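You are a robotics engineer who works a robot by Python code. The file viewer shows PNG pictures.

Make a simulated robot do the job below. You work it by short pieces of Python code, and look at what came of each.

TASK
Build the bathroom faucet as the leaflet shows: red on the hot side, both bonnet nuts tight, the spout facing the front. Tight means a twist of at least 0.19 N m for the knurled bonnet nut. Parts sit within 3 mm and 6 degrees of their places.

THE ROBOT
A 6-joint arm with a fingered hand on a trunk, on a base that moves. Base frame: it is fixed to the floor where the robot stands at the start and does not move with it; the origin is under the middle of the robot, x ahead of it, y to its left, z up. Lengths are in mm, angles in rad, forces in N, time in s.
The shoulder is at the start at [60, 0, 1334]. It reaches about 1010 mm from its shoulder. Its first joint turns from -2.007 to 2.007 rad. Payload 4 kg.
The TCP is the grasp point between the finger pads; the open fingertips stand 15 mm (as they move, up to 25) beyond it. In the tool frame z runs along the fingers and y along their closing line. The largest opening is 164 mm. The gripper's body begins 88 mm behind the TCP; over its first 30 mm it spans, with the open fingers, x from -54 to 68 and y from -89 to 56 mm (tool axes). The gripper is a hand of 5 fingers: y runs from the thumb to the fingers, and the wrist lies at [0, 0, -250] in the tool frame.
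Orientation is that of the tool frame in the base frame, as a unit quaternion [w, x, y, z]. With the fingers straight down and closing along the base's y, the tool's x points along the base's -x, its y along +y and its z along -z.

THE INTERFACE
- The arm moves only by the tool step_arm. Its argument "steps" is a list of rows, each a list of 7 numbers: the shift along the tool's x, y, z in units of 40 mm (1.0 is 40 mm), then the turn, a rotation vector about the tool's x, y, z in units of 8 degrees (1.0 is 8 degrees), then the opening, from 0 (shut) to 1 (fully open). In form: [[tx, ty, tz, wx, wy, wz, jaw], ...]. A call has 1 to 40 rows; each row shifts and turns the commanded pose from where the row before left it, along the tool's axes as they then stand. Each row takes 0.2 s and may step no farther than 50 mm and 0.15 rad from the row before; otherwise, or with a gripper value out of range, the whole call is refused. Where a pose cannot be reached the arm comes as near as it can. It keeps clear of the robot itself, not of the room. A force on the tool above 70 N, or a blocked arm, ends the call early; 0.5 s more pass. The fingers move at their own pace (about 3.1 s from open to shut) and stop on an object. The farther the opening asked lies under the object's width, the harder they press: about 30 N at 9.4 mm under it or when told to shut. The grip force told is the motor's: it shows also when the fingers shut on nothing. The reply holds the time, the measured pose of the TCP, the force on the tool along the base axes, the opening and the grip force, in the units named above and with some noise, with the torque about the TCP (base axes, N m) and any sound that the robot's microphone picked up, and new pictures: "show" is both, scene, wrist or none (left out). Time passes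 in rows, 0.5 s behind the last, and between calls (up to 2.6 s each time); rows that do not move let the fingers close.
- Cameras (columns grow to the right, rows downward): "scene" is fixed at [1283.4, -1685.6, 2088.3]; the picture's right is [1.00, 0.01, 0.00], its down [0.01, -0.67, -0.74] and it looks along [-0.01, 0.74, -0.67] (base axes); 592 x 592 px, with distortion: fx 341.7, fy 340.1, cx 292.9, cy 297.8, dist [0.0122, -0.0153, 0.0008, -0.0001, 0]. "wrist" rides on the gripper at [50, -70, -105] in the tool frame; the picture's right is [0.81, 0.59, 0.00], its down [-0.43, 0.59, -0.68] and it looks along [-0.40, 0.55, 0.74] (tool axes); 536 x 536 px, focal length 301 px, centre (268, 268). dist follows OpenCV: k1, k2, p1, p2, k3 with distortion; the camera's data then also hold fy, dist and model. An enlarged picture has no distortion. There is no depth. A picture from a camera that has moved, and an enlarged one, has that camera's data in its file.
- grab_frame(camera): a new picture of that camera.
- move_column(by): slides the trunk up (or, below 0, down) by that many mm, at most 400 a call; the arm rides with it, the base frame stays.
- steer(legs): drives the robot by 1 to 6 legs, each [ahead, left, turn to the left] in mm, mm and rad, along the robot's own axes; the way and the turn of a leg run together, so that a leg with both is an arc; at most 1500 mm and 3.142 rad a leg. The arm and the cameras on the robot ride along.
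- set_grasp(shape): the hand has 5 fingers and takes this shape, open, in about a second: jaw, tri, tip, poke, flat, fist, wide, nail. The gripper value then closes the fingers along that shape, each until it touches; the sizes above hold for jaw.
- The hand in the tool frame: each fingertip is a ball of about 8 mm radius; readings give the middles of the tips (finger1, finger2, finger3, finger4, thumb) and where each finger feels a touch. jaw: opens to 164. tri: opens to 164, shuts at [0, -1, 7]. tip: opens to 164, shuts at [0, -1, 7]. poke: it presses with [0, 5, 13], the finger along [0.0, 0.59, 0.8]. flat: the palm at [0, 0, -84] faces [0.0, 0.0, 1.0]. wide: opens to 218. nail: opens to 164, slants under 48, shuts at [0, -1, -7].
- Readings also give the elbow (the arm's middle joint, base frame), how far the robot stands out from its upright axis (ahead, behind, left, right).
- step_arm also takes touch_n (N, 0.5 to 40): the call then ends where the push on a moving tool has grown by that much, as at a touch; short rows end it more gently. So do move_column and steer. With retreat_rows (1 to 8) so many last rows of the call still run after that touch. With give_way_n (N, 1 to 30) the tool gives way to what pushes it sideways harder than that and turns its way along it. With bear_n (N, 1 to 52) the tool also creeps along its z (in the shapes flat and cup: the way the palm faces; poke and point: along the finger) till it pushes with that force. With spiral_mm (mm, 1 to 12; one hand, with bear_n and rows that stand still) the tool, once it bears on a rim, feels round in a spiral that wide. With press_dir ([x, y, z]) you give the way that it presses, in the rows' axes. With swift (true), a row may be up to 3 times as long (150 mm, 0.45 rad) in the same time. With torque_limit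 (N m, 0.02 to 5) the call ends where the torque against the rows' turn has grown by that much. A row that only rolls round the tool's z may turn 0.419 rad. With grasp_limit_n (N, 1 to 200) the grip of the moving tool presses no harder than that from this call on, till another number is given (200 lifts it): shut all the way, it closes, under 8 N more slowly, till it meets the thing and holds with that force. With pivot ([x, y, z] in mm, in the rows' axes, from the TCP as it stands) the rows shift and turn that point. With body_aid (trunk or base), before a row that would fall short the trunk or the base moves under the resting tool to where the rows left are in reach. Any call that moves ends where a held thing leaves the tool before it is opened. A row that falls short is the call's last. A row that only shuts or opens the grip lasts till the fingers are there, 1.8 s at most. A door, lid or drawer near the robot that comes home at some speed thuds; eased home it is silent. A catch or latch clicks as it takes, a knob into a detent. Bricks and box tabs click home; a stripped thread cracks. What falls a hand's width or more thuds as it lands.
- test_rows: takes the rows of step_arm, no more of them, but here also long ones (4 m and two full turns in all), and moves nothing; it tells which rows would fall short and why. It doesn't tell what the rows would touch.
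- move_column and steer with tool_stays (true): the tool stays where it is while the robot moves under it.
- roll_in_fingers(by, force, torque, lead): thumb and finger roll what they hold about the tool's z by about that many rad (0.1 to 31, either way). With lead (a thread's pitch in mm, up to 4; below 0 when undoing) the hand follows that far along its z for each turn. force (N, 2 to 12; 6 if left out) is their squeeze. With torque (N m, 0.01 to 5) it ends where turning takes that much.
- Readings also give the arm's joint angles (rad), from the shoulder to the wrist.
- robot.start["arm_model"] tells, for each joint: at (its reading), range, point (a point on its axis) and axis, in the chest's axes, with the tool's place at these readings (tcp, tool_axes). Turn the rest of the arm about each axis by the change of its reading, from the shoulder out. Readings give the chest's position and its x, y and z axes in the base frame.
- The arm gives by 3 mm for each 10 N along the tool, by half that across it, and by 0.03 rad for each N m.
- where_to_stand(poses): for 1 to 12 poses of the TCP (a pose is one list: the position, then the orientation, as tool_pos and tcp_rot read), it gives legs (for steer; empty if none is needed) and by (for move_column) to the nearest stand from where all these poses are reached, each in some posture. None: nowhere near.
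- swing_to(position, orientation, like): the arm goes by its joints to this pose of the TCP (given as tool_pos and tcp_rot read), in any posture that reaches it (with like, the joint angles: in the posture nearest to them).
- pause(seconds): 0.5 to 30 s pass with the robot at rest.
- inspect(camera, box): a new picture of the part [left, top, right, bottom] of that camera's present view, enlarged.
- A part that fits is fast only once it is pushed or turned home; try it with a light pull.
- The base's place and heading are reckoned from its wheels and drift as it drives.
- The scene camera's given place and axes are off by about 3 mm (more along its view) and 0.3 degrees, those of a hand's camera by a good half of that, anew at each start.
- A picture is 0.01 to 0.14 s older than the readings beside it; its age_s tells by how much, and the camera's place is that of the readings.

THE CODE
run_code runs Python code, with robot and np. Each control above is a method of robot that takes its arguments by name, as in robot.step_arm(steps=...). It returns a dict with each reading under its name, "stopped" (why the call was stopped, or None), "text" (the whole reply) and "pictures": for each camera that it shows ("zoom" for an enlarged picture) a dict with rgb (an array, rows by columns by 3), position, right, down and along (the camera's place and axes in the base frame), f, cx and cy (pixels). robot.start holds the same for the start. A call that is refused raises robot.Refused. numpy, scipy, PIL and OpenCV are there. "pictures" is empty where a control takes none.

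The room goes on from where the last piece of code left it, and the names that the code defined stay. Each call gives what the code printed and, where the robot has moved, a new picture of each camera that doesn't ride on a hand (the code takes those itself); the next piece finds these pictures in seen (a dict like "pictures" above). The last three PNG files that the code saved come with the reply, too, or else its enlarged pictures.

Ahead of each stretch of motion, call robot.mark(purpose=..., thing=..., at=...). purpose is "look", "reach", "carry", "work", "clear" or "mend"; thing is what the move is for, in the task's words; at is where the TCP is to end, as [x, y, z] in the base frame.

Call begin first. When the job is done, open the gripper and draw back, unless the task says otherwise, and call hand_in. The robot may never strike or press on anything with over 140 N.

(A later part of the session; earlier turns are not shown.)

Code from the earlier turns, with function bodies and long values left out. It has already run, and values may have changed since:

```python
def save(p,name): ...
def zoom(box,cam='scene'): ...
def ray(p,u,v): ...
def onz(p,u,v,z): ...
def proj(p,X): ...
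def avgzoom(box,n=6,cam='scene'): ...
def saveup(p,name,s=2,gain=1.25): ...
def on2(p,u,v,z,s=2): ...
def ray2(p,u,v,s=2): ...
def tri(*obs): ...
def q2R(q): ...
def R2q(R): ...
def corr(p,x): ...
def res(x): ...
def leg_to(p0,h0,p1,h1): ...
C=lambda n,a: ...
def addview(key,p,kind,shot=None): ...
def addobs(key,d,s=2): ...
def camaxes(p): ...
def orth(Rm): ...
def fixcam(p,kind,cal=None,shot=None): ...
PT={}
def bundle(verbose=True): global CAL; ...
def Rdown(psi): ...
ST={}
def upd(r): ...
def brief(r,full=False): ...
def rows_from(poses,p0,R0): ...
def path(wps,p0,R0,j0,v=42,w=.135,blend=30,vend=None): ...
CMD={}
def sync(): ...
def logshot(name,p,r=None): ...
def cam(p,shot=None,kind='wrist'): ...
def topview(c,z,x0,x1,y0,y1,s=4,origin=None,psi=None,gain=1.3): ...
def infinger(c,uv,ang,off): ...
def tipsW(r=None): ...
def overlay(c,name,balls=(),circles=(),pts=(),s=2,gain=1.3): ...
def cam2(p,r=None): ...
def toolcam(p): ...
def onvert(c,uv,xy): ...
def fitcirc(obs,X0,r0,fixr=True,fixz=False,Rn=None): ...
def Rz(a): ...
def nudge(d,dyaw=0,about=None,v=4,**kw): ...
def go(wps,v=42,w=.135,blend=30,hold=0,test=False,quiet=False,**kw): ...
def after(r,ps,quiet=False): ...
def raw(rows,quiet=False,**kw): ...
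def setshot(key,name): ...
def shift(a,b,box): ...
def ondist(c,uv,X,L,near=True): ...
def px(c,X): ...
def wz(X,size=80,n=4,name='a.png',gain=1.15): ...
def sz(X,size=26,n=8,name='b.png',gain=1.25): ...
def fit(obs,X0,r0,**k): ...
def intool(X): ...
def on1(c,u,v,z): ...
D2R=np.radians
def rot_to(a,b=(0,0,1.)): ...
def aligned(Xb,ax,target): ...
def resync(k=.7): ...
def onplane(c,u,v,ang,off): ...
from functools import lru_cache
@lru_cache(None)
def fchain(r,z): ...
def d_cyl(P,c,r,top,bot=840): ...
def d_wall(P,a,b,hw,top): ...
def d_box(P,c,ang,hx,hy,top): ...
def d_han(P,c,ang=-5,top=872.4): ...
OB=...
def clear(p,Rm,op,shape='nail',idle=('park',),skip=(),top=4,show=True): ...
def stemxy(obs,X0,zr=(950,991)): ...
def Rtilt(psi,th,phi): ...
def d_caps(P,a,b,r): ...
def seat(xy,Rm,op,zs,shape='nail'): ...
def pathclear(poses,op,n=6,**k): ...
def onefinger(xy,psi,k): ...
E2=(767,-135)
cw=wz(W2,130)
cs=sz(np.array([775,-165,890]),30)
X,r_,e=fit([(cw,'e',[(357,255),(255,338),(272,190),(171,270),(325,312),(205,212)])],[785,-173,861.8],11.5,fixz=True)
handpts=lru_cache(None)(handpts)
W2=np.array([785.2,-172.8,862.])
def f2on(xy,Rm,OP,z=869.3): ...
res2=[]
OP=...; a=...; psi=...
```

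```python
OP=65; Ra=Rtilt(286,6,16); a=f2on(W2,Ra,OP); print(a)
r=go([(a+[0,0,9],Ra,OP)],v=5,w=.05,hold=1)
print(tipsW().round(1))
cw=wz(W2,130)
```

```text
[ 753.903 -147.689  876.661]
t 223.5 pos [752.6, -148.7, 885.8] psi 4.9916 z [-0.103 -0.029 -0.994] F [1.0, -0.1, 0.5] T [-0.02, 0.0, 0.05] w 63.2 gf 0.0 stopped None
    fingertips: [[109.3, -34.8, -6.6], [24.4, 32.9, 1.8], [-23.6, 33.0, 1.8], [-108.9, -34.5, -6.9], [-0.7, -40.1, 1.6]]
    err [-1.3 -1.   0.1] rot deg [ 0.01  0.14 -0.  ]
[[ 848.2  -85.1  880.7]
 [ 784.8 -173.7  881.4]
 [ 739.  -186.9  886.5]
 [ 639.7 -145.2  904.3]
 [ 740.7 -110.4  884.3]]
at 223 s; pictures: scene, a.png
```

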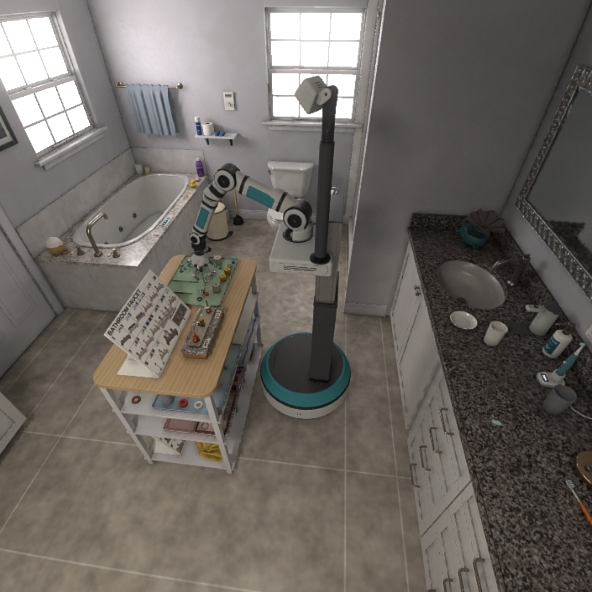

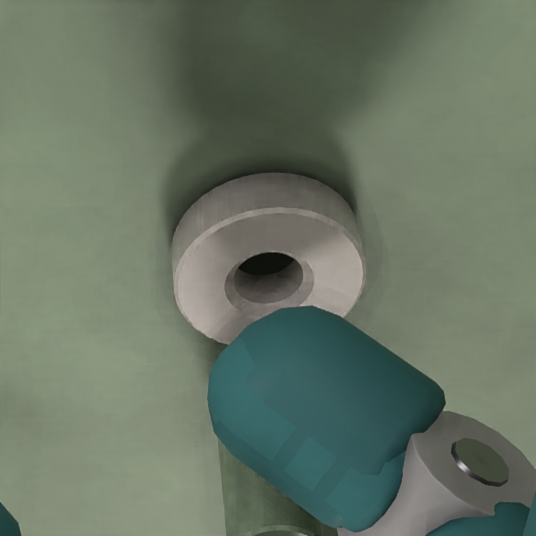

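```python
r=go([(CMD['p']+[0.8,0.3,-17],None,None)],v=3,touch_n=3)
print(tipsW().round(1))
if r['stopped'] and 866<tipsW()[1][2]<872:
    robot.mark(purpose='work',thing='washer',at=[745,-105,873])
    Rb=Rtilt(266,6,356); f2t=np.array(r['fingertips'][1]); f2w=CMD['p']+CMD['R']@f2t
    b=f2w+np.array([-18.2,37.8,0])-Rb@f2t
    print(pathclear([(ST['p'],ST['R']),(b,Rb)],62,skip=('wash2',)))
    r=go([(b,Rb,None)],v=5,w=.04,bear_n=2.5)
    print(tipsW().round(1))
cw=wz(tipsW()[1]-[0,0,7],130)
```

```text
t 225.4 pos [754.4, -148.0, 873.7] psi 4.9917 z [-0.101 -0.03  -0.994] F [-0.2, 0.7, 1.2] T [-0.02, -0.07, -0.01] w 63.2 gf 0.0 stopped stopped in row 7: the force on the tool changed by as much as was asked; the commanded pose now lies on the row's line, as far along as the tool got
    fingertips: [[109.3, -34.8, -6.6], [22.9, 31.8, 1.1], [-23.6, 33.0, 1.8], [-108.9, -34.5, -6.9], [-0.2, -40.4, 2.2]]
    touch: [-, [19.4, 32.9, 11.1], -, -, -]
    stopped in row 7: the force on the tool changed by as much as was asked; the commanded pose now lies on the row's line, as far along as the tool got
    err [-0.1 -0.5 -0. ] rot deg [-0.08  0.01  0.  ]
[[ 850.   -84.4  868.7]
 [ 784.9 -172.3  870.2]
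 [ 740.8 -186.2  874.4]
 [ 641.5 -144.5  892. ]
 [ 742.8 -109.3  871.5]]
[(2.4, 'rail2', 'f3-d', 0.2)]
t 228.3 pos [745.6, -102.0, 874.3] psi 4.6443 z [-0.106  0.008 -0.994] F [0.6, -0.3, 2.9] T [-0.06, 0.0, -0.02] w 63.4 gf 0.1 stopped None
    fingertips: [[109.3, -34.8, -6.6], [24.5, 32.5, 2.0], [-23.6, 33.0, 1.8], [-108.9, -34.5, -6.9], [-0.2, -40.4, 2.2]]
    touch: [-, [19.9, 33.4, 10.7], -, -, -]
    err [-0.8 -1.3  0.6] rot deg [0.03 0.08 0.1 ]
[[ 857.1  -74.7  869.3]
 [ 767.5 -136.1  869.7]
 [ 719.8 -133.3  875. ]
 [ 640.6  -60.3  892.7]
 [ 747.9  -61.7  872.1]]
at 228 s; pictures: scene, a.png
```

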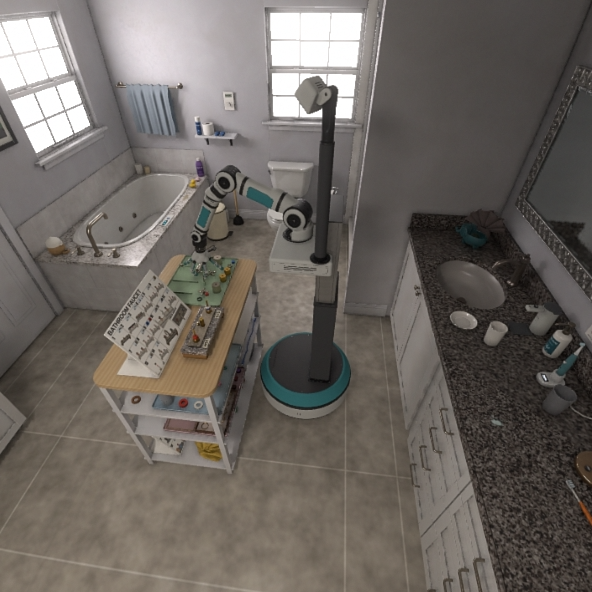

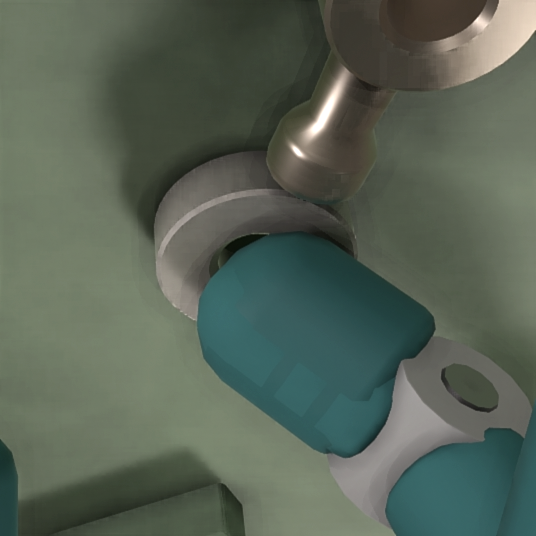

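```python
W2=np.array([765.5,-136,861.8]); PT['wash2']=W2
Rp=Rdown(D2R(290))
a=CMD['p']+[2,-3,14]; b=np.array([766,-135.5,880.]); c_=np.array([766,-135.5,868.])
print(pathclear([(a,CMD['R']),(b,Rp)],50,skip=('wash2',)),pathclear([(b,Rp),(c_,Rp)],30,skip=('wash2',)))
robot.mark(purpose='reach',thing='washer',at=[765.5,-136,854.5])
r=go([(a,None,60),(b,Rp,31),(c_,Rp,31)],v=9,w=.08,blend=6)
cw=wz(W2,150)
```

```text
[(9.3, 'nut2', 'f1-d', 0.0)] [(12.4, 'han2', 'th-d', 1.0)]
t 230.8 pos [766.0, -136.0, 869.3] psi 5.0621 z [ 0.    -0.002 -1.   ] F [-0.1, 0.6, 0.5] T [0.01, 0.03, 0.01] w 32.1 gf 0.1 stopped None
    fingertips: [[111.2, -36.1, -9.0], [13.9, 19.3, -7.7], [-12.6, 19.6, -7.2], [-111.4, -35.7, -8.7], [0.2, -24.0, -6.7]]
    err [ 0.  -0.5  1.3] rot deg [-0.11 -0.02  0.04]
at 231 s; pictures: scene, a.png
```

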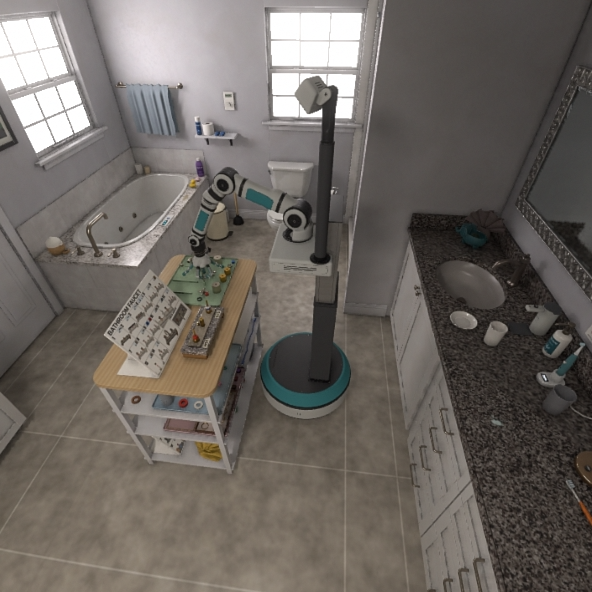

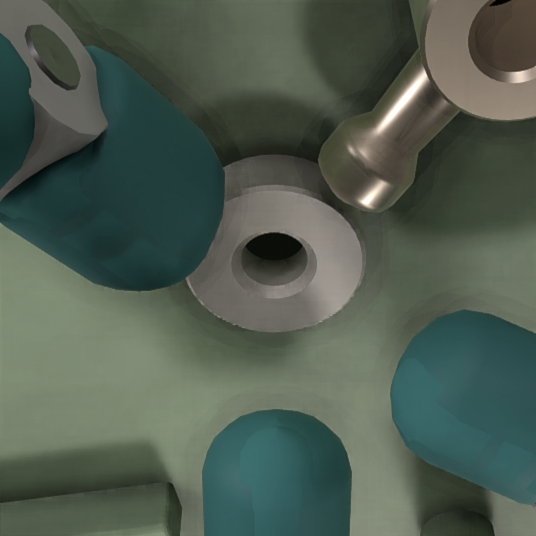

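```python
X,r_,e=fit([(cw,'e',[(362,262),(275,331),(275,191),(195,292),(335,308),(338,215)])],W2,11.5,fixz=True); print(X,r_,e,intool(X)); W2=X
def nailpick(xy,op,zs=851.,force=5,lift=24,minw=8,v=2.5,zmid=None):
    e=ST['p']-CMD['p']; t=np.array([xy[0]-.7*e[0],xy[1]-.7*e[1]])
    zm=CMD['p'][2]-3 if zmid is None else zmid
    r=go([(np.r_[t,zm],None,op),(np.r_[t,zs],None,op)],v=v,blend=2,touch_n=3)
    return r
def nailshut(force=5,lift=24,minw=8):
    r=raw([(None,None,0)]*3,grasp_limit_n=force,bear_n=3)
    if r['grip_width']>minw:
        sync(); r=raw([((0,0,5),None,0)]+[((0,0,8),None,0)]*int(lift/8))
    return r
r=nailpick(W2,30)
if r['stopped'] and ST['p'][2]<856.5: r=nailshut()
cw=wz(ST['p']+np.array([0,0,7]),150)
```

```text
[ 766.21  -135.595  861.8  ] 11.5 1.23 [ 0.338 -0.324  7.499]
t 233.1 pos [765.8, -135.2, 855.5] psi 5.0601 z [ 0.    -0.002 -1.   ] F [-0.6, -0.1, 1.2] T [0.01, 0.0, -0.03] w 30.4 gf 0.0 stopped stopped in row 9: the force on the tool changed by as much as was asked; the commanded pose now lies on the row's line, as far along as the tool got
    fingertips: [[111.8, -36.3, -10.3], [14.3, 18.6, -7.4], [-13.4, 19.7, -7.9], [-111.9, -36.0, -10.1], [0.1, -23.4, -6.8]]
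    touch: [-, -, -, -, [-0.4, -23.7, 1.0]]
    stopped in row 9: the force on the tool changed by as much as was asked; the commanded pose now lies on the row's line, as far along as the tool got
    err [-0.4  0.   0. ] rot deg [-0.11 -0.02 -0.08]
t 234.8 pos [763.5, -134.7, 855.6] psi 5.0601 z [-0.009  0.003 -1.   ] F [-0.9, -0.2, 5.9] T [0.17, 0.2, -0.08] w 19.2 gf 4.3 stopped None
    mean force: [-0.19, 0.45, 3.76]
    fingertips: [[106.3, -33.7, -5.1], [10.9, 15.0, -7.1], [-10.3, 13.5, -7.5], [-104.3, -34.6, -3.8], [-0.4, -17.1, -7.2]]
    touch: [[105.7, -33.6, 0.5], [6.9, 10.2, -6.6], [-5.8, 9.0, -7.6], [-105.3, -34.5, 2.7], [2.2, -10.8, -6.4]]
    err [-2.7  0.5  0.1] rot deg [ 0.15  0.49 -0.08]
t 236.0 pos [764.5, -135.5, 882.6] psi 5.0621 z [ 0.001  0.004 -1.   ] F [-0.1, 0.3, -0.8] T [-0.02, 0.01, -0.02] w 19.2 gf 4.7 stopped None
    fingertips: [[102.1, -32.5, -1.1], [10.9, 15.0, -7.1], [-10.3, 13.5, -7.5], [-99.4, -31.7, 0.9], [-0.4, -17.1, -7.2]]
    touch: [-, [7.3, 10.2, -6.5], [-6.0, 9.2, -7.3], -, [0.8, -10.8, -6.8]]
    err [ 1.  -0.8 -2. ] rot deg [ 0.1  -0.56  0.11]
at 236 s; pictures: scene, a.png
```

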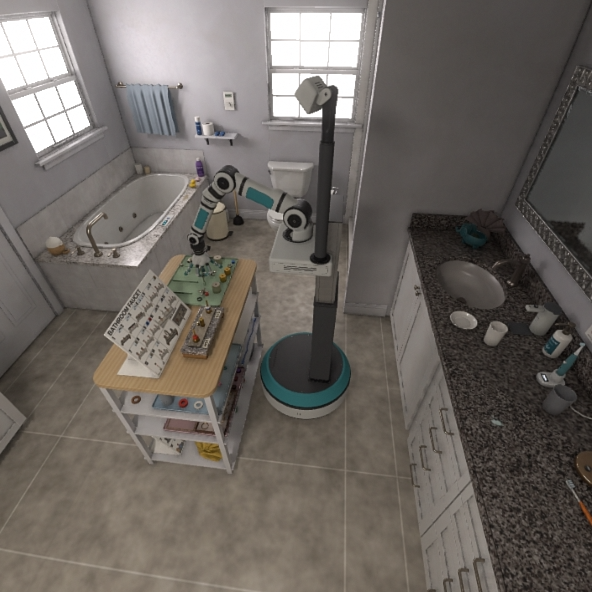

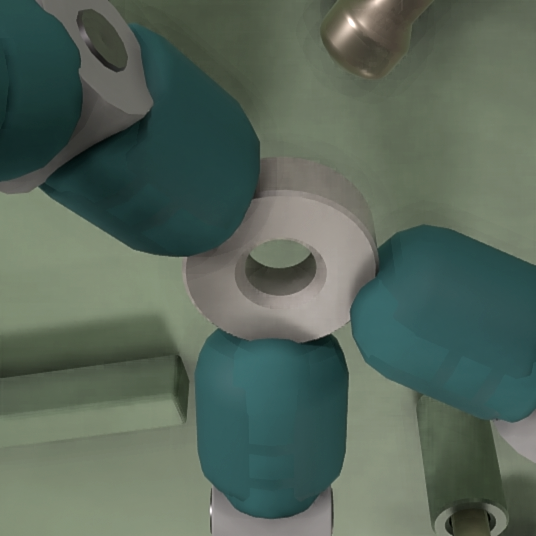

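```python
X,r_,e=fit([(cw,'e',[(186,270),(280,342),(290,196),(376,262),(215,322),(345,215)])],ST['p']+[0,0,7.5],11.5,fixz=False,fixr=True); print(X,r_,e,intool(X))
robot.mark(purpose='carry',thing='washer',at=[848.9,-675.3,947])
r=go([(np.array([766,-135,985.]),Rdown(D2R(288)),None),(np.array([845,-400,1025.]),Rdown(D2R(245)),None),(np.array([849,-660,1020.]),Rdown(D2R(220)),None),(np.array([849.3,-675.3,1002.]),Rdown(D2R(220)),None)],v=42,blend=25)
cw=wz(ST['p']+np.array([0,0,-2]),130)
cs=sz(ST['p']+np.array([0,0,-10]),27)
```

```text
[ 766.017 -135.981  890.538] 11.5 0.62 [ 1.281  0.943 -7.938]
t 240.6 pos [850.4, -675.9, 1002.6] psi 3.8415 z [ 0.013 -0.001 -1.   ] F [-0.6, 0.2, 1.0] T [0.01, -0.03, 0.03] w 19.3 gf 4.5 stopped None
    fingertips: [[100.1, -32.9, -0.6], [10.9, 15.0, -7.1], [-10.3, 13.5, -7.5], [-99.9, -33.5, -1.4], [0.1, -16.5, -7.9]]
    touch: [-, [7.0, 10.0, -7.1], [-6.5, 10.9, -6.6], -, [0.6, -10.6, -6.1]]
    err [ 1.1 -0.6  0.6] rot deg [-0.08 -0.72  0.1 ]
at 241 s; pictures: scene, a.png, b.png
```

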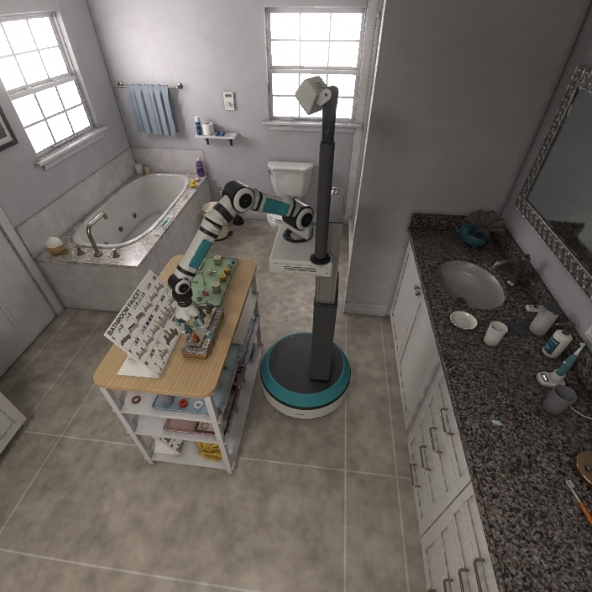

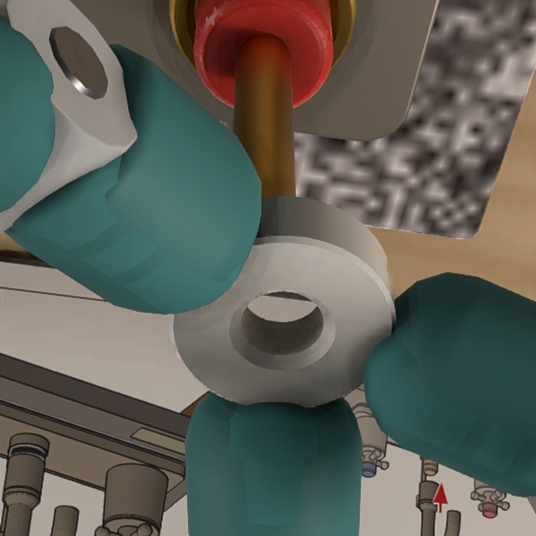

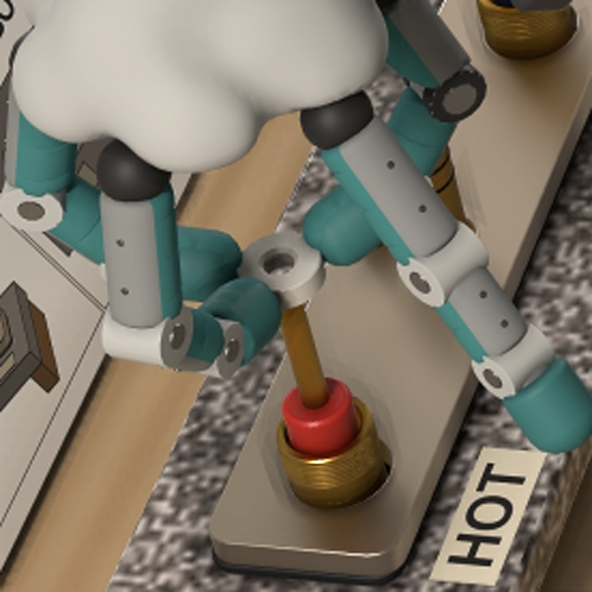

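```python
pts=[(174,325),(283,407),(295,242),(391,312),(203,380),(360,268)]
Xa,r_,e=fit([(cw,'e',pts),(cs,'c',(277,263))],ST['p']+[0,0,7.7],11.5); print('washer',Xa,e,intool(Xa))
Xa1,r_,e=fit([(cw,'e',pts)],ST['p']+[0,0,7.7],11.5); print('washer w only',Xa1,e,intool(Xa1))
print(stemxy([(cw,(264,185)),(cw,(262,70)),(cs,(293,315)),(cs,(314,395))],[849,-675]))
print(stemxy([(cw,(264,185)),(cs,(293,315))],[849,-675]))
```

```text
washer [ 848.953 -677.557 1009.083] 0.77 [ 0.396  2.118 -6.499]
washer w only [ 848.647 -677.589 1008.765] 0.57 [ 0.22   2.375 -6.185]
(array([ 848.333, -675.313]), array([ 0.19, -0.19, -0.22,  0.22]))
(array([ 848.653, -675.488]), array([-0.,  0.]))
at 241 s; pictures: none, as the robot has not moved
```

```python
def thread_on(off,dz1,dz2,v2=3,tn=3):
    want=ST['p'][:2]+np.array(off); print('want',want)
    r=go([(CMD['p']+np.r_[off,-dz1],None,None)],v=3,touch_n=3)
    d=want-ST['p'][:2]; print('rest',d)
    if not r['stopped']:
        p0=CMD['p'].copy(); r=go([(p0+np.r_[d*.8,-2.5],None,None),(p0+np.r_[d*.8,-dz2],None,None)],v=v2,blend=1,touch_n=tn)
    return r
r=thread_on([-0.3,1.9],6.5,14)
if not r['stopped']: r=go([(CMD['p']+np.array([0,0,-40.]),None,None)],v=5,touch_n=3.5)
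cw=wz(ST['p'],150)
cs=sz(ST['p'],27)
```

```text
want [ 850.1 -674. ]
t 241.6 pos [849.2, -673.4, 995.7] psi 3.8415 z [ 0.013 -0.001 -1.   ] F [-0.1, 0.2, 0.4] T [0.01, 0.02, 0.02] w 19.3 gf 5.4 stopped None
    fingertips: [[100.1, -32.9, -0.6], [10.9, 15.0, -7.1], [-10.3, 13.5, -7.5], [-99.9, -33.5, -1.4], [0.1, -16.5, -7.9]]
    touch: [-, [6.9, 10.2, -7.2], [-6.2, 9.5, -7.2], -, [1.1, -11.4, -5.7]]
    err [0.2 0.  0.2] rot deg [-0.08 -0.72  0.1 ]
rest [ 0.9 -0.6]
t 243.2 pos [850.5, -674.6, 981.9] psi 3.8415 z [ 0.013 -0.001 -1.   ] F [0.8, -0.2, -0.5] T [-0.01, -0.02, -0.03] w 19.6 gf 4.9 stopped None
    fingertips: [[100.1, -32.9, -0.6], [10.2, 14.7, -7.9], [-10.3, 13.5, -7.5], [-99.9, -33.5, -1.4], [0.1, -16.5, -7.9]]
    touch: [-, [7.1, 9.7, -8.3], [-6.0, 10.4, -7.3], -, [0.9, -11.7, -6.3]]
    err [ 0.8 -0.7  0.4] rot deg [-0.08 -0.72  0.1 ]
t 245.7 pos [852.0, -675.5, 947.8] psi 3.8415 z [ 0.013 -0.001 -1.   ] F [-1.6, 1.2, 2.0] T [-0.01, 0.01, 0.01] w 20.0 gf 4.7 stopped stopped in row 10: the force on the tool changed by as much as was asked; the commanded pose now lies on the row's line, as far along as the tool got
    fingertips: [[100.1, -32.9, -0.6], [11.8, 14.5, -6.6], [-10.0, 15.1, -7.7], [-99.9, -33.5, -1.4], [0.1, -16.5, -7.9]]
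    touch: [-, [7.0, 9.8, -7.6], [-7.3, 10.2, -8.7], -, [1.0, -10.8, -7.3]]
    stopped in row 10: the force on the tool changed by as much as was asked; the commanded pose now lies on the row's line, as far along as the tool got
    err [ 2.3 -1.6  0. ] rot deg [-0.08 -0.72  0.1 ]
at 246 s; pictures: scene, a.png, b.png
```

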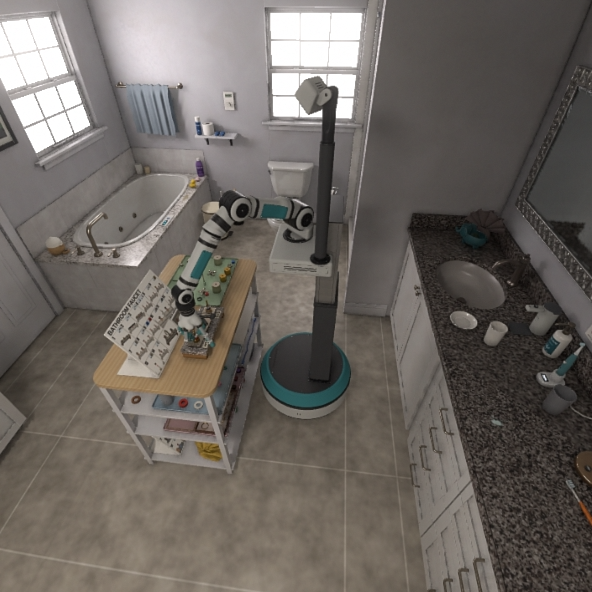

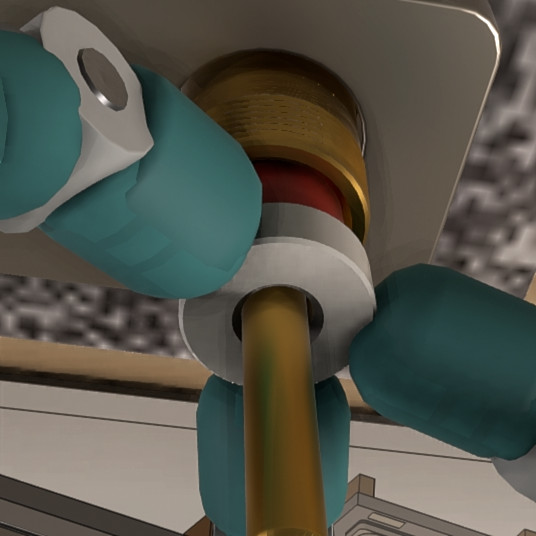

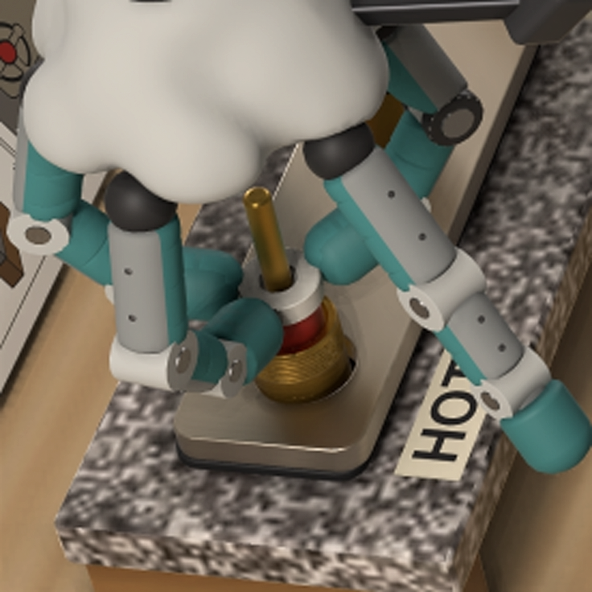

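```python
del OB['wash2']
robot.mark(purpose='clear',thing='washer',at=[850,-675,1020])
r=raw([(None,None,34),(None,None,34)],quiet=True)
r=go([(CMD['p']+np.array([0,0,72.]),None,40)],v=28,quiet=True)
r=upd(robot.set_grasp(shape='jaw')); CMD['j']=1; brief(r)
cs1=sz(np.array([849,-675,950]),27,name='a.png')
N1=PT['nut1']
for psi in range(264,340,6): print(psi,clear([N1[0],N1[1],887],Rdown(D2R(psi)),50,'jaw',skip=('nut1',)))
cs=sz(np.array([880,-130,880]),30)
```

```text
t 249.7 pos [851.7, -676.0, 1019.7] psi 3.8415 z [ 0.013 -0.001 -1.   ] F [0.2, 0.6, -0.5] T [0.02, 0.01, 0.0] w 158.1 gf 0.1 stopped None
    fingertips: [[87.4, -27.7, 6.5], [53.1, 72.1, 7.3], [-51.7, 71.7, 7.1], [-84.9, -27.0, 7.3], [0.2, -87.8, 7.0]]
264 [(-3.4, 'nut2', 'th-d'), (9.0, 'rim+x', 'f1-d'), (18.5, 'floor', 'th-d'), (22.8, 'han2', 'f4-m')]
270 [(-2.0, 'nut2', 'th-m'), (9.4, 'rim+x', 'f1-d'), (18.5, 'floor', 'th-d'), (20.0, 'slv1', 'f3-m')]
276 [(0.6, 'nut2', 'th-m'), (10.0, 'rim+x', 'f1-d'), (16.4, 'slv1', 'f3-m'), (18.5, 'floor', 'th-d')]
282 [(4.4, 'nut2', 'th-m'), (10.8, 'rim+x', 'f2-d'), (13.6, 'slv1', 'f3-m'), (18.5, 'floor', 'th-d')]
288 [(8.8, 'nut2', 'th-m'), (10.0, 'rim+x', 'f2-d'), (11.9, 'slv1', 'f3-m'), (18.5, 'floor', 'th-d')]
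294 [(9.4, 'rim+x', 'f2-d'), (10.8, 'nut2', 'f1-m'), (11.3, 'slv1', 'f3-m'), (18.5, 'floor', 'th-d')]
300 [(6.2, 'nut2', 'f1-m'), (9.0, 'rim+x', 'f2-d'), (11.9, 'slv1', 'f3-m'), (18.5, 'floor', 'th-d')]
306 [(2.2, 'nut2', 'f1-m'), (8.8, 'rim+x', 'f2-d'), (13.7, 'slv1', 'f3-m'), (18.5, 'floor', 'th-d')]
312 [(-1.0, 'nut2', 'f1-m'), (8.6, 'rim+x', 'f2-d'), (16.5, 'slv1', 'f3-m'), (18.5, 'floor', 'th-d')]
318 [(-2.7, 'nut2', 'f1-m'), (8.6, 'rim+x', 'f2-d'), (18.5, 'floor', 'th-d'), (20.1, 'slv1', 'f3-m')]
324 [(-4.1, 'nut2', 'f1-d'), (8.7, 'rim+x', 'f2-d'), (18.5, 'floor', 'th-d'), (22.5, 'han2', 'th-m')]
330 [(-4.3, 'nut2', 'f1-d'), (8.8, 'rim+x', 'f2-d'), (18.5, 'floor', 'th-d'), (22.2, 'han2', 'th-m')]
336 [(-3.4, 'nut2', 'f1-d'), (9.0, 'rim+x', 'f2-d'), (18.5, 'floor', 'th-d'), (22.8, 'han2', 'th-m')]
at 250 s; pictures: scene, a.png, b.png
```

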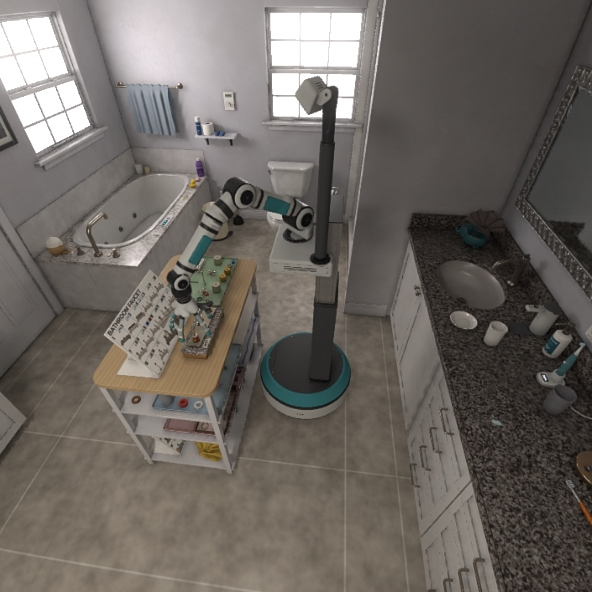

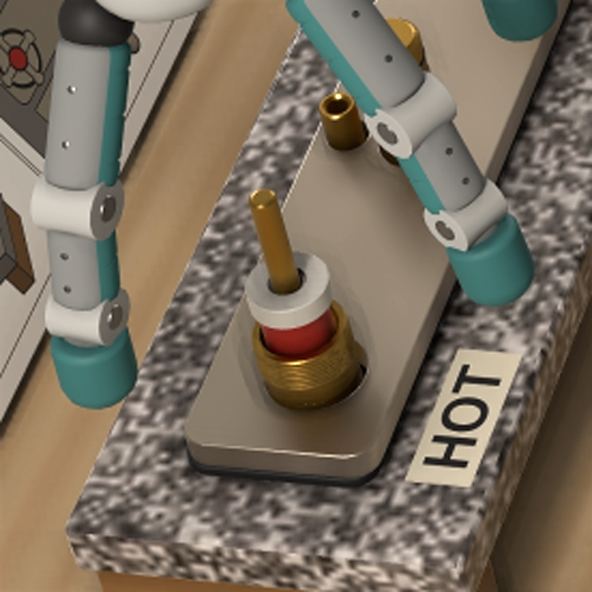

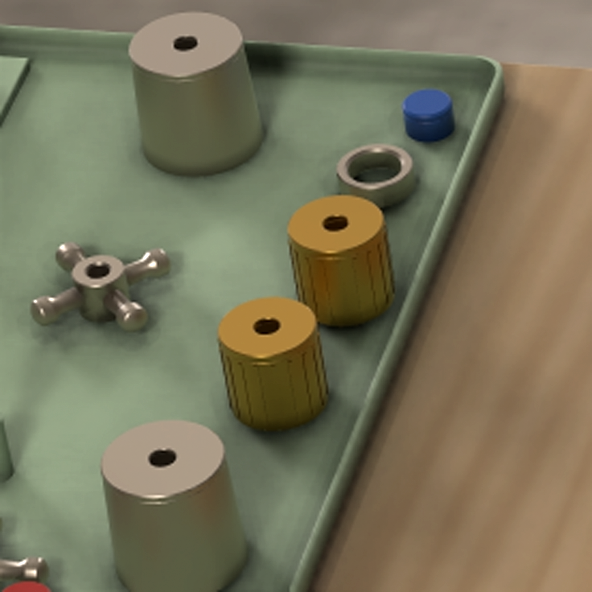

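```python
robot.mark(purpose='reach',thing='bonnet nut',at=[876,-161,886])
Rn=Rdown(D2R(292))
r=go([(np.array([865,-420,1025.]),Rdown(D2R(255)),105),(np.array([876,-175,1000.]),Rdown(D2R(288)),60),(np.array([876,-161.5,912.]),Rn,52)],v=42,blend=35,grasp_limit_n=14)
cw=wz(N1,170)
cs=sz(N1,27)
```

```text
t 253.4 pos [877.6, -160.5, 911.0] psi 5.0946 z [ 0.009 -0.002 -1.   ] F [0.4, -0.3, -0.7] T [-0.01, 0.0, 0.03] w 52.8 gf 0.1 stopped None
    fingertips: [[30.4, -9.1, 4.9], [19.3, 24.9, 5.4], [-19.9, 25.6, 6.8], [-29.2, -10.1, 5.8], [-0.3, -33.8, 5.8]]
    err [ 1.6  1.  -1. ] rot deg [-0.14 -0.49 -0.1 ]
at 253 s; pictures: scene, a.png, b.png
```

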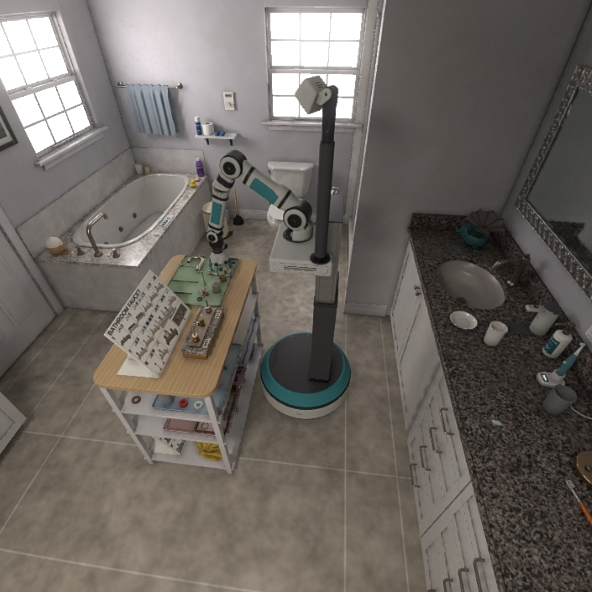

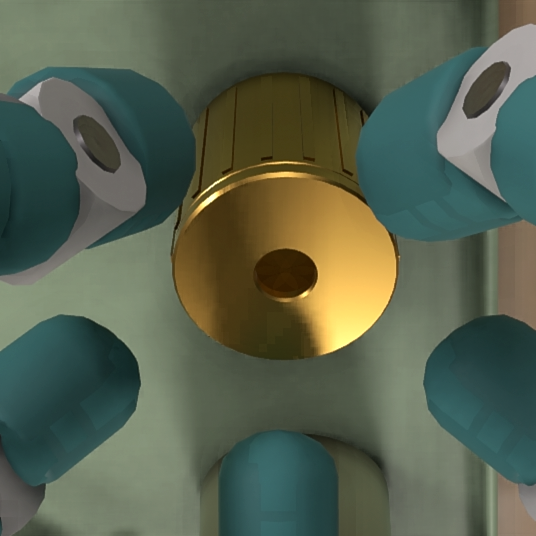

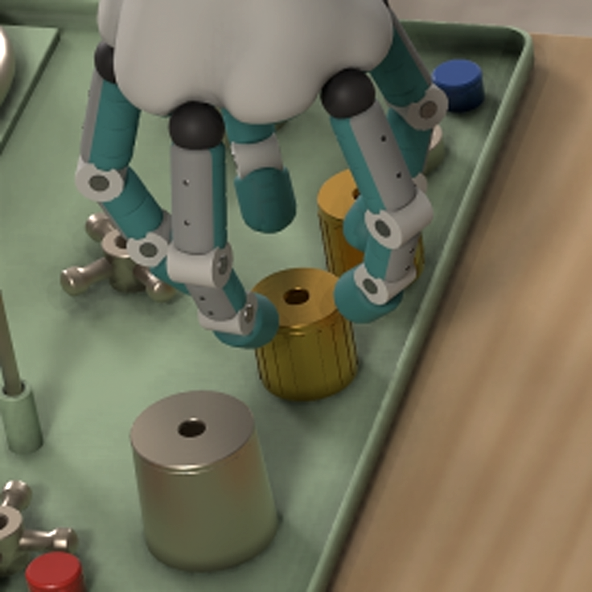

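```python
X,r_,e=fit([(cw,'e',[(397,268),(286,359),(287,178),(175,265),(205,330),(365,332),(360,200)]),(cs,'c',(296,296))],N1,17.5,fixr=False); print(X,r_,e,intool(X)); N1=X
print('hole',fit([(cw,'e',[(254,274),(318,274),(286,249),(286,301)])],X,5,fixr=False,fixz=True))
e=ST['p']-CMD['p']; t=np.array([X[0]-.5*e[0],X[1]-.5*e[1]])
r=go([(np.r_[t,903],None,52),(np.r_[t,X[2]-4],None,52)],v=8,blend=3,touch_n=4)
if not r['stopped']:
    r=raw([(None,None,0)]*3,grasp_limit_n=14)
    r=raw([((0,0,4),None,0),((0,0,8),None,0),((0,0,10),None,0),((0,0,6),None,0)])
cw=wz(ST['p'],170)
```

```text
[ 878.528 -162.506  891.039] 17.48 2.69 [-0.028  2.098 19.973]
hole (array([ 878.633, -162.494,  891.039]), np.float64(5.05), 0.26)
t 254.9 pos [878.9, -162.5, 885.7] psi 5.0946 z [ 0.009 -0.002 -1.   ] F [-0.4, -0.1, 0.1] T [-0.01, 0.04, 0.01] w 52.3 gf 0.0 stopped None
    fingertips: [[32.5, -10.1, 6.2], [19.9, 28.5, 6.4], [-20.0, 26.5, 7.1], [-33.2, -10.3, 5.9], [-0.6, -34.6, 6.8]]
    err [ 1.2  0.5 -1.3] rot deg [-0.14 -0.49 -0.1 ]
t 256.7 pos [878.8, -162.8, 885.5] psi 5.0946 z [ 0.009 -0.002 -1.   ] F [-0.1, 0.0, 0.0] T [0.0, -0.02, -0.02] w 33.5 gf 14.0 stopped None
    mean force: [-0.07, -0.04, 0.21]
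    fingertips: [[21.7, -7.1, 5.9], [13.0, 17.8, 5.8], [-12.9, 18.2, 5.7], [-22.4, -7.4, 6.7], [0.4, -23.7, 5.8]]
    touch: [[16.5, -5.7, 5.8], [11.1, 12.8, 5.9], [-10.0, 13.5, 6.2], [-17.0, -7.0, 6.7], [1.2, -19.1, 5.3]]
    err [ 1.1  0.2 -1.5] rot deg [-0.14 -0.49 -0.1 ]
t 258.0 pos [878.9, -164.1, 913.7] psi 5.0946 z [ 0.009 -0.002 -1.   ] F [-0.1, -0.5, -1.3] T [0.0, 0.03, 0.02] w 33.5 gf 14.5 stopped None
    fingertips: [[21.7, -7.1, 5.9], [13.0, 17.8, 5.8], [-12.9, 18.2, 5.7], [-22.8, -7.4, 6.0], [0.4, -23.7, 5.8]]
    touch: [[17.1, -6.8, 6.0], [11.1, 12.6, 6.0], [-9.3, 13.8, 6.1], [-16.8, -6.3, 6.3], [1.7, -19.3, 5.8]]
    err [ 1.2 -1.1 -1.3] rot deg [-0.14 -0.49 -0.1 ]
at 258 s; pictures: scene, a.png
```

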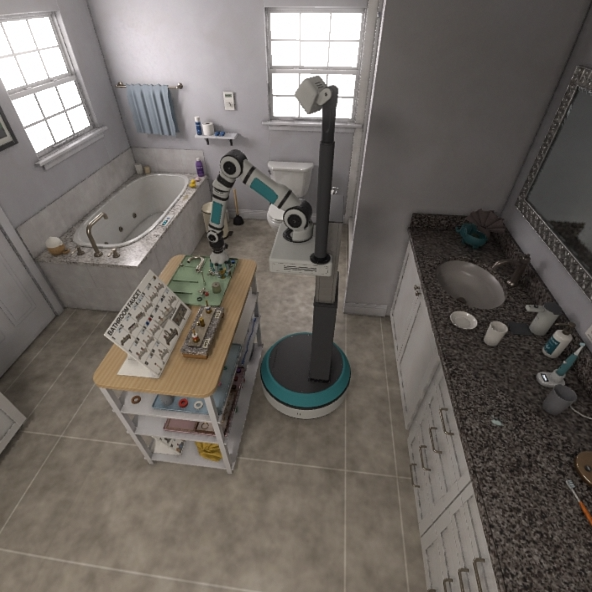

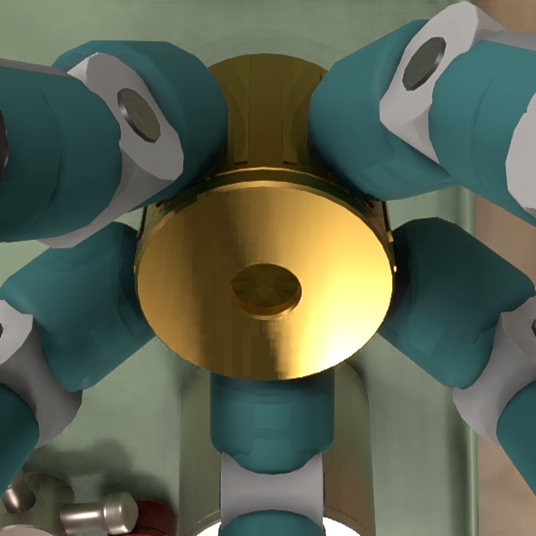

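```python
X,r_,e=fit([(cw,'e',[(393,283),(266,379),(266,187),(138,285),(175,350),(355,352),(355,215)])],ST['p']+[0,0,5],17.5); print(X,r_,e,intool(X)); NT=intool(X)
del OB['nut1']
COLD2=np.array([867.4,-485.7]); HOT2=np.array([848.7,-675.2])
robot.mark(purpose='carry',thing='bonnet nut',at=[867.4,-485.7,960])
Rs_=Rdown(D2R(363))
off=Rs_@np.r_[NT[:2],0]
wps=[(np.array([878,-175,990.]),Rdown(D2R(300)),None),(np.array([872,-400,1045.]),Rdown(D2R(345)),None),(np.r_[COLD2-off[:2]+[0,6],1042.],Rdown(D2R(362)),None),(np.r_[COLD2-off[:2],1030.],Rs_,None)]
go(wps,test=True)
r=go(wps,v=42,blend=30)
print(r['text'].split('joints allow')[1][:60])
cw=wz(ST['p']+[0,0,-25],200)
cs=sz(ST['p']+[0,0,-35],27)
```

```text
[ 878.522 -164.218  918.624] 17.5 0.57 [-0.36  -0.004 -4.927]
12 rows every row is in reach
fingertips at the last pose, as now bent (base frame): [[860.0, -464.0, 1023.0], [885.0, -472.0, 1024.0], [887.0, -498.0, 1024.0], [862.0, -508.0, 1023.0], [844.0, -487.0, 1023.0]]
t 260.9 pos [866.9, -485.3, 1029.2] psi 0.0537 z [ 0.009 -0.003 -1.   ] F [0.4, -0.2, -2.1] T [0.0, 0.01, 0.03] w 33.3 gf 13.6 stopped None
    fingertips: [[21.7, -7.1, 5.9], [13.0, 17.8, 5.8], [-12.9, 18.2, 5.7], [-22.8, -7.4, 6.0], [0.4, -23.7, 5.8]]
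    touch: [[17.3, -6.7, 5.9], [10.1, 12.8, 6.5], [-10.2, 14.0, 6.1], [-17.2, -6.1, 6.3], [1.1, -19.7, 6.4]]
    err [-0.5  0.  -0.8] rot deg [-0.15 -0.49  0.08]
 a turn about the tool's z of: [5.76, -0.175]
trunk travel l
at 261 s; pictures: scene, a.png, b.png
```

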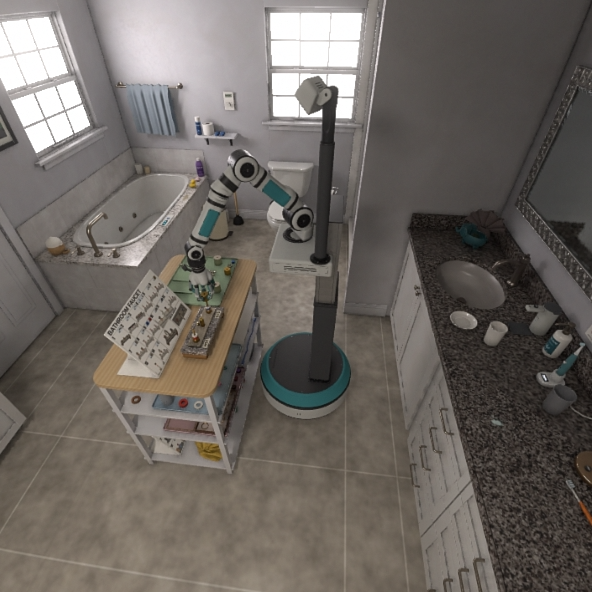

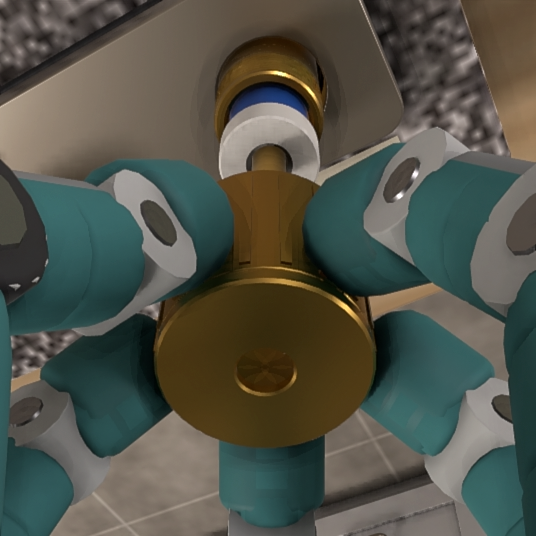

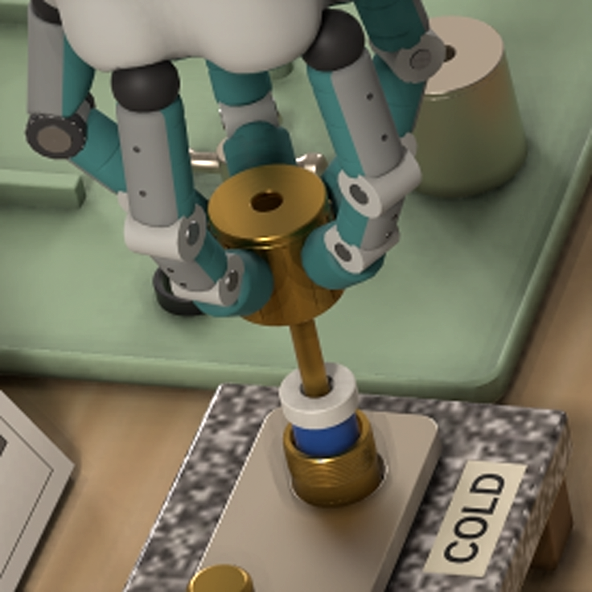

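```python
Xa,r_,e=fit([(cw,'e',[(375,360),(266,445),(266,284),(158,360),(190,420),(343,420),(345,308)]),(cs,'c',(266,201))],ST['p']+[0,0,5],17.5); print('nut',Xa,e,intool(Xa))
Xb,r_,e=fit([(cw,'e',[(220,160),(319,160),(269,119),(235,130),(303,130)]),(cs,'c',(317,384))],[867.4,-485.7,955],11.5); print('washer',Xb,e)
print(stemxy([(cw,(269,160)),(cs,(303,330)),(cs,(316,385))],[867.4,-485.7]))
print('nut bottom scene', proj(cs,np.array([Xa[0],Xa[1],Xa[2]-35.5])),proj(cs,np.array([867.4,-485.7,991.5])))
```

```text
nut [ 866.349 -485.338 1034.369] 2.42 [-0.024 -0.509 -5.173]
washer [ 869.    -486.412  958.451] 1.71
(array([ 867.064, -485.159]), array([ 0.  ,  0.07, -0.07]))
nut bottom scene [290.443 284.712] [297.565 303.088]
at 261 s; pictures: none, as the robot has not moved
```

```python
p0=CMD['p'].copy()
r=go([(p0+[0.9,-0.3,-10],None,None),(np.r_[p0[:2]+[0.9,-0.3],998],None,None)],v=10,blend=3,quiet=False)
d=np.array([867.7,-485.6])-ST['p'][:2]; print(d)
p0=CMD['p'].copy()
r=go([(p0+np.r_[.7*d,-3],None,None),(np.r_[p0[:2]+.7*d,958],None,None)],v=4,blend=1,touch_n=4)
cw=wz(ST['p']+[0,0,-15],200)
cs=sz(ST['p']+[0,0,-15],27)
```

```text
t 262.3 pos [868.6, -486.3, 998.1] psi 0.0509 z [ 0.009 -0.003 -1.   ] F [-0.5, 0.0, -1.5] T [0.0, -0.02, -0.01] w 32.7 gf 13.9 stopped None
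    fingertips: [[21.7, -7.1, 5.9], [13.0, 17.8, 5.8], [-12.9, 18.2, 5.7], [-22.8, -7.4, 6.0], [0.4, -23.7, 5.8]]
    touch: [[17.8, -5.5, 5.4], [9.9, 14.2, 5.4], [-10.6, 13.4, 5.8], [-17.3, -6.5, 5.6], [0.1, -19.7, 5.7]]
    err [ 0.3 -0.7  0.1] rot deg [-0.15 -0.49 -0.08]
[-0.9  0.7]
t 265.3 pos [869.1, -485.6, 960.3] psi 0.0537 z [ 0.009 -0.003 -1.   ] F [1.6, -0.6, -1.7] T [0.03, -0.01, 0.02] w 33.2 gf 14.2 stopped stopped in row 12: the force on the tool changed by as much as was asked; the commanded pose now lies on the row's line, as far along as the tool got
    fingertips: [[22.1, -5.9, 5.8], [13.0, 17.8, 5.8], [-13.2, 18.4, 6.9], [-22.8, -7.4, 6.0], [0.4, -23.7, 5.8]]
    touch: [[17.0, -6.1, 6.0], [10.7, 13.9, 5.9], [-9.8, 15.5, 5.4], [-17.1, -4.5, 6.4], [1.1, -19.3, 5.4]]
    stopped in row 12: the force on the tool changed by as much as was asked; the commanded pose now lies on the row's line, as far along as the tool got
    err [ 1.4 -0.4  0. ] rot deg [-0.15 -0.49  0.08]
at 265 s; pictures: scene, a.png, b.png
```

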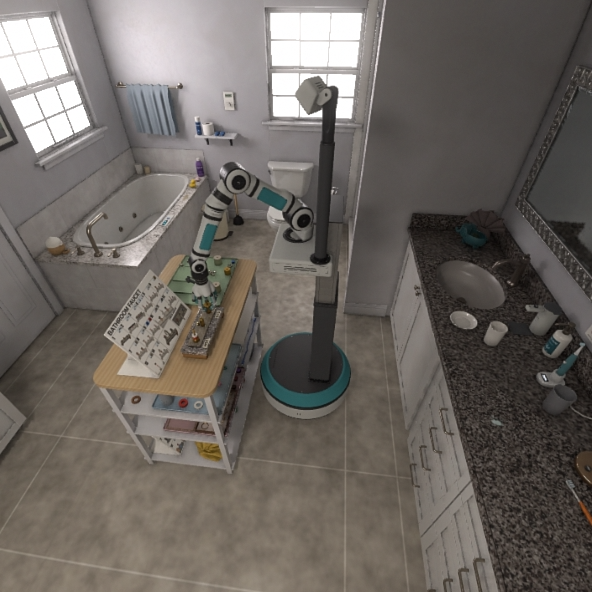

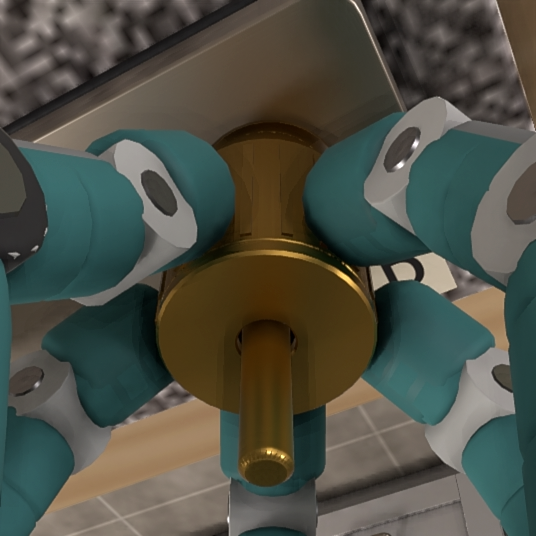

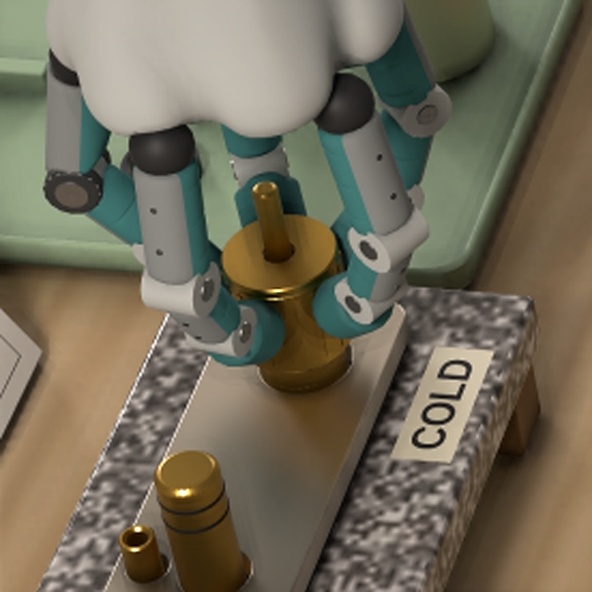

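```python
def spin(ang,step,op=None,quiet=False,ease=True,ops=None,dz=0,**kw):
    """turn clockwise (seen from above) by ang about the tool's z"""
    n=int(np.ceil(abs(ang)/step)); w=np.ones(n)
    if ease and n>4: w=np.r_[.5,w[:-1],.5]
    w=w/w.sum()*ang; j=CMD['j'] if op is None else op/164
    ps=[];p,Rm=CMD['p'],CMD['R']
    for i,a in enumerate(w):
        Rm=Rm@Rz(a); p=p+Rm[:,2]*dz*a/ang; ps.append((p,Rm,j if ops is None else ops(i,len(w))/164))
    rows=rows_from(ps,CMD['p'],CMD['R'])
    if dz==0: rows=[[0.,0.,0.,0.,0.,q[5],q[6]] for q in rows]
    r=upd(robot.step_arm(steps=rows,**kw))
    CMD['p'],CMD['R'],CMD['j']=ps[-1]
    if r['stopped'] or 'out of reach' in r['text']:
        sync()
    elif 'bear_n' in kw: CMD['p']=np.r_[CMD['p'][:2],ST['p'][2]]
    if not quiet: brief(r); print('   ',[l for l in r['text'].split('\n') if l.startswith('joints allow')])
    return r
robot.mark(purpose='work',thing='bonnet nut',at=[867.4,-485.7,957])
CMD_keep=CMD['p'].copy()
r=raw([((-0.8,0,0),None,None)],quiet=True)
r=spin(5.65,0.2,bear_n=4,torque_limit=0.12)
cw=wz(ST['p']+[0,0,-15],200)
```

```text
t 272.5 pos [869.5, -485.8, 959.1] psi 0.6864 z [ 0.007  0.001 -1.   ] F [2.9, 1.3, 2.3] T [0.01, -0.03, 0.07] w 33.0 gf 14.4 stopped None
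    fingertips: [[22.1, -5.9, 5.8], [13.3, 18.2, 7.3], [-13.2, 18.4, 6.9], [-22.8, -7.4, 6.0], [0.4, -23.7, 5.8]]
    touch: [[17.6, -5.8, 5.6], [10.6, 13.9, 6.7], [-9.7, 14.8, 6.9], [-16.5, -4.5, 6.7], [1.3, -18.4, 6.7]]
    ["joints allow a turn about the tool's z of: [0.0, -5.934]"]
at 272 s; pictures: scene, a.png
```

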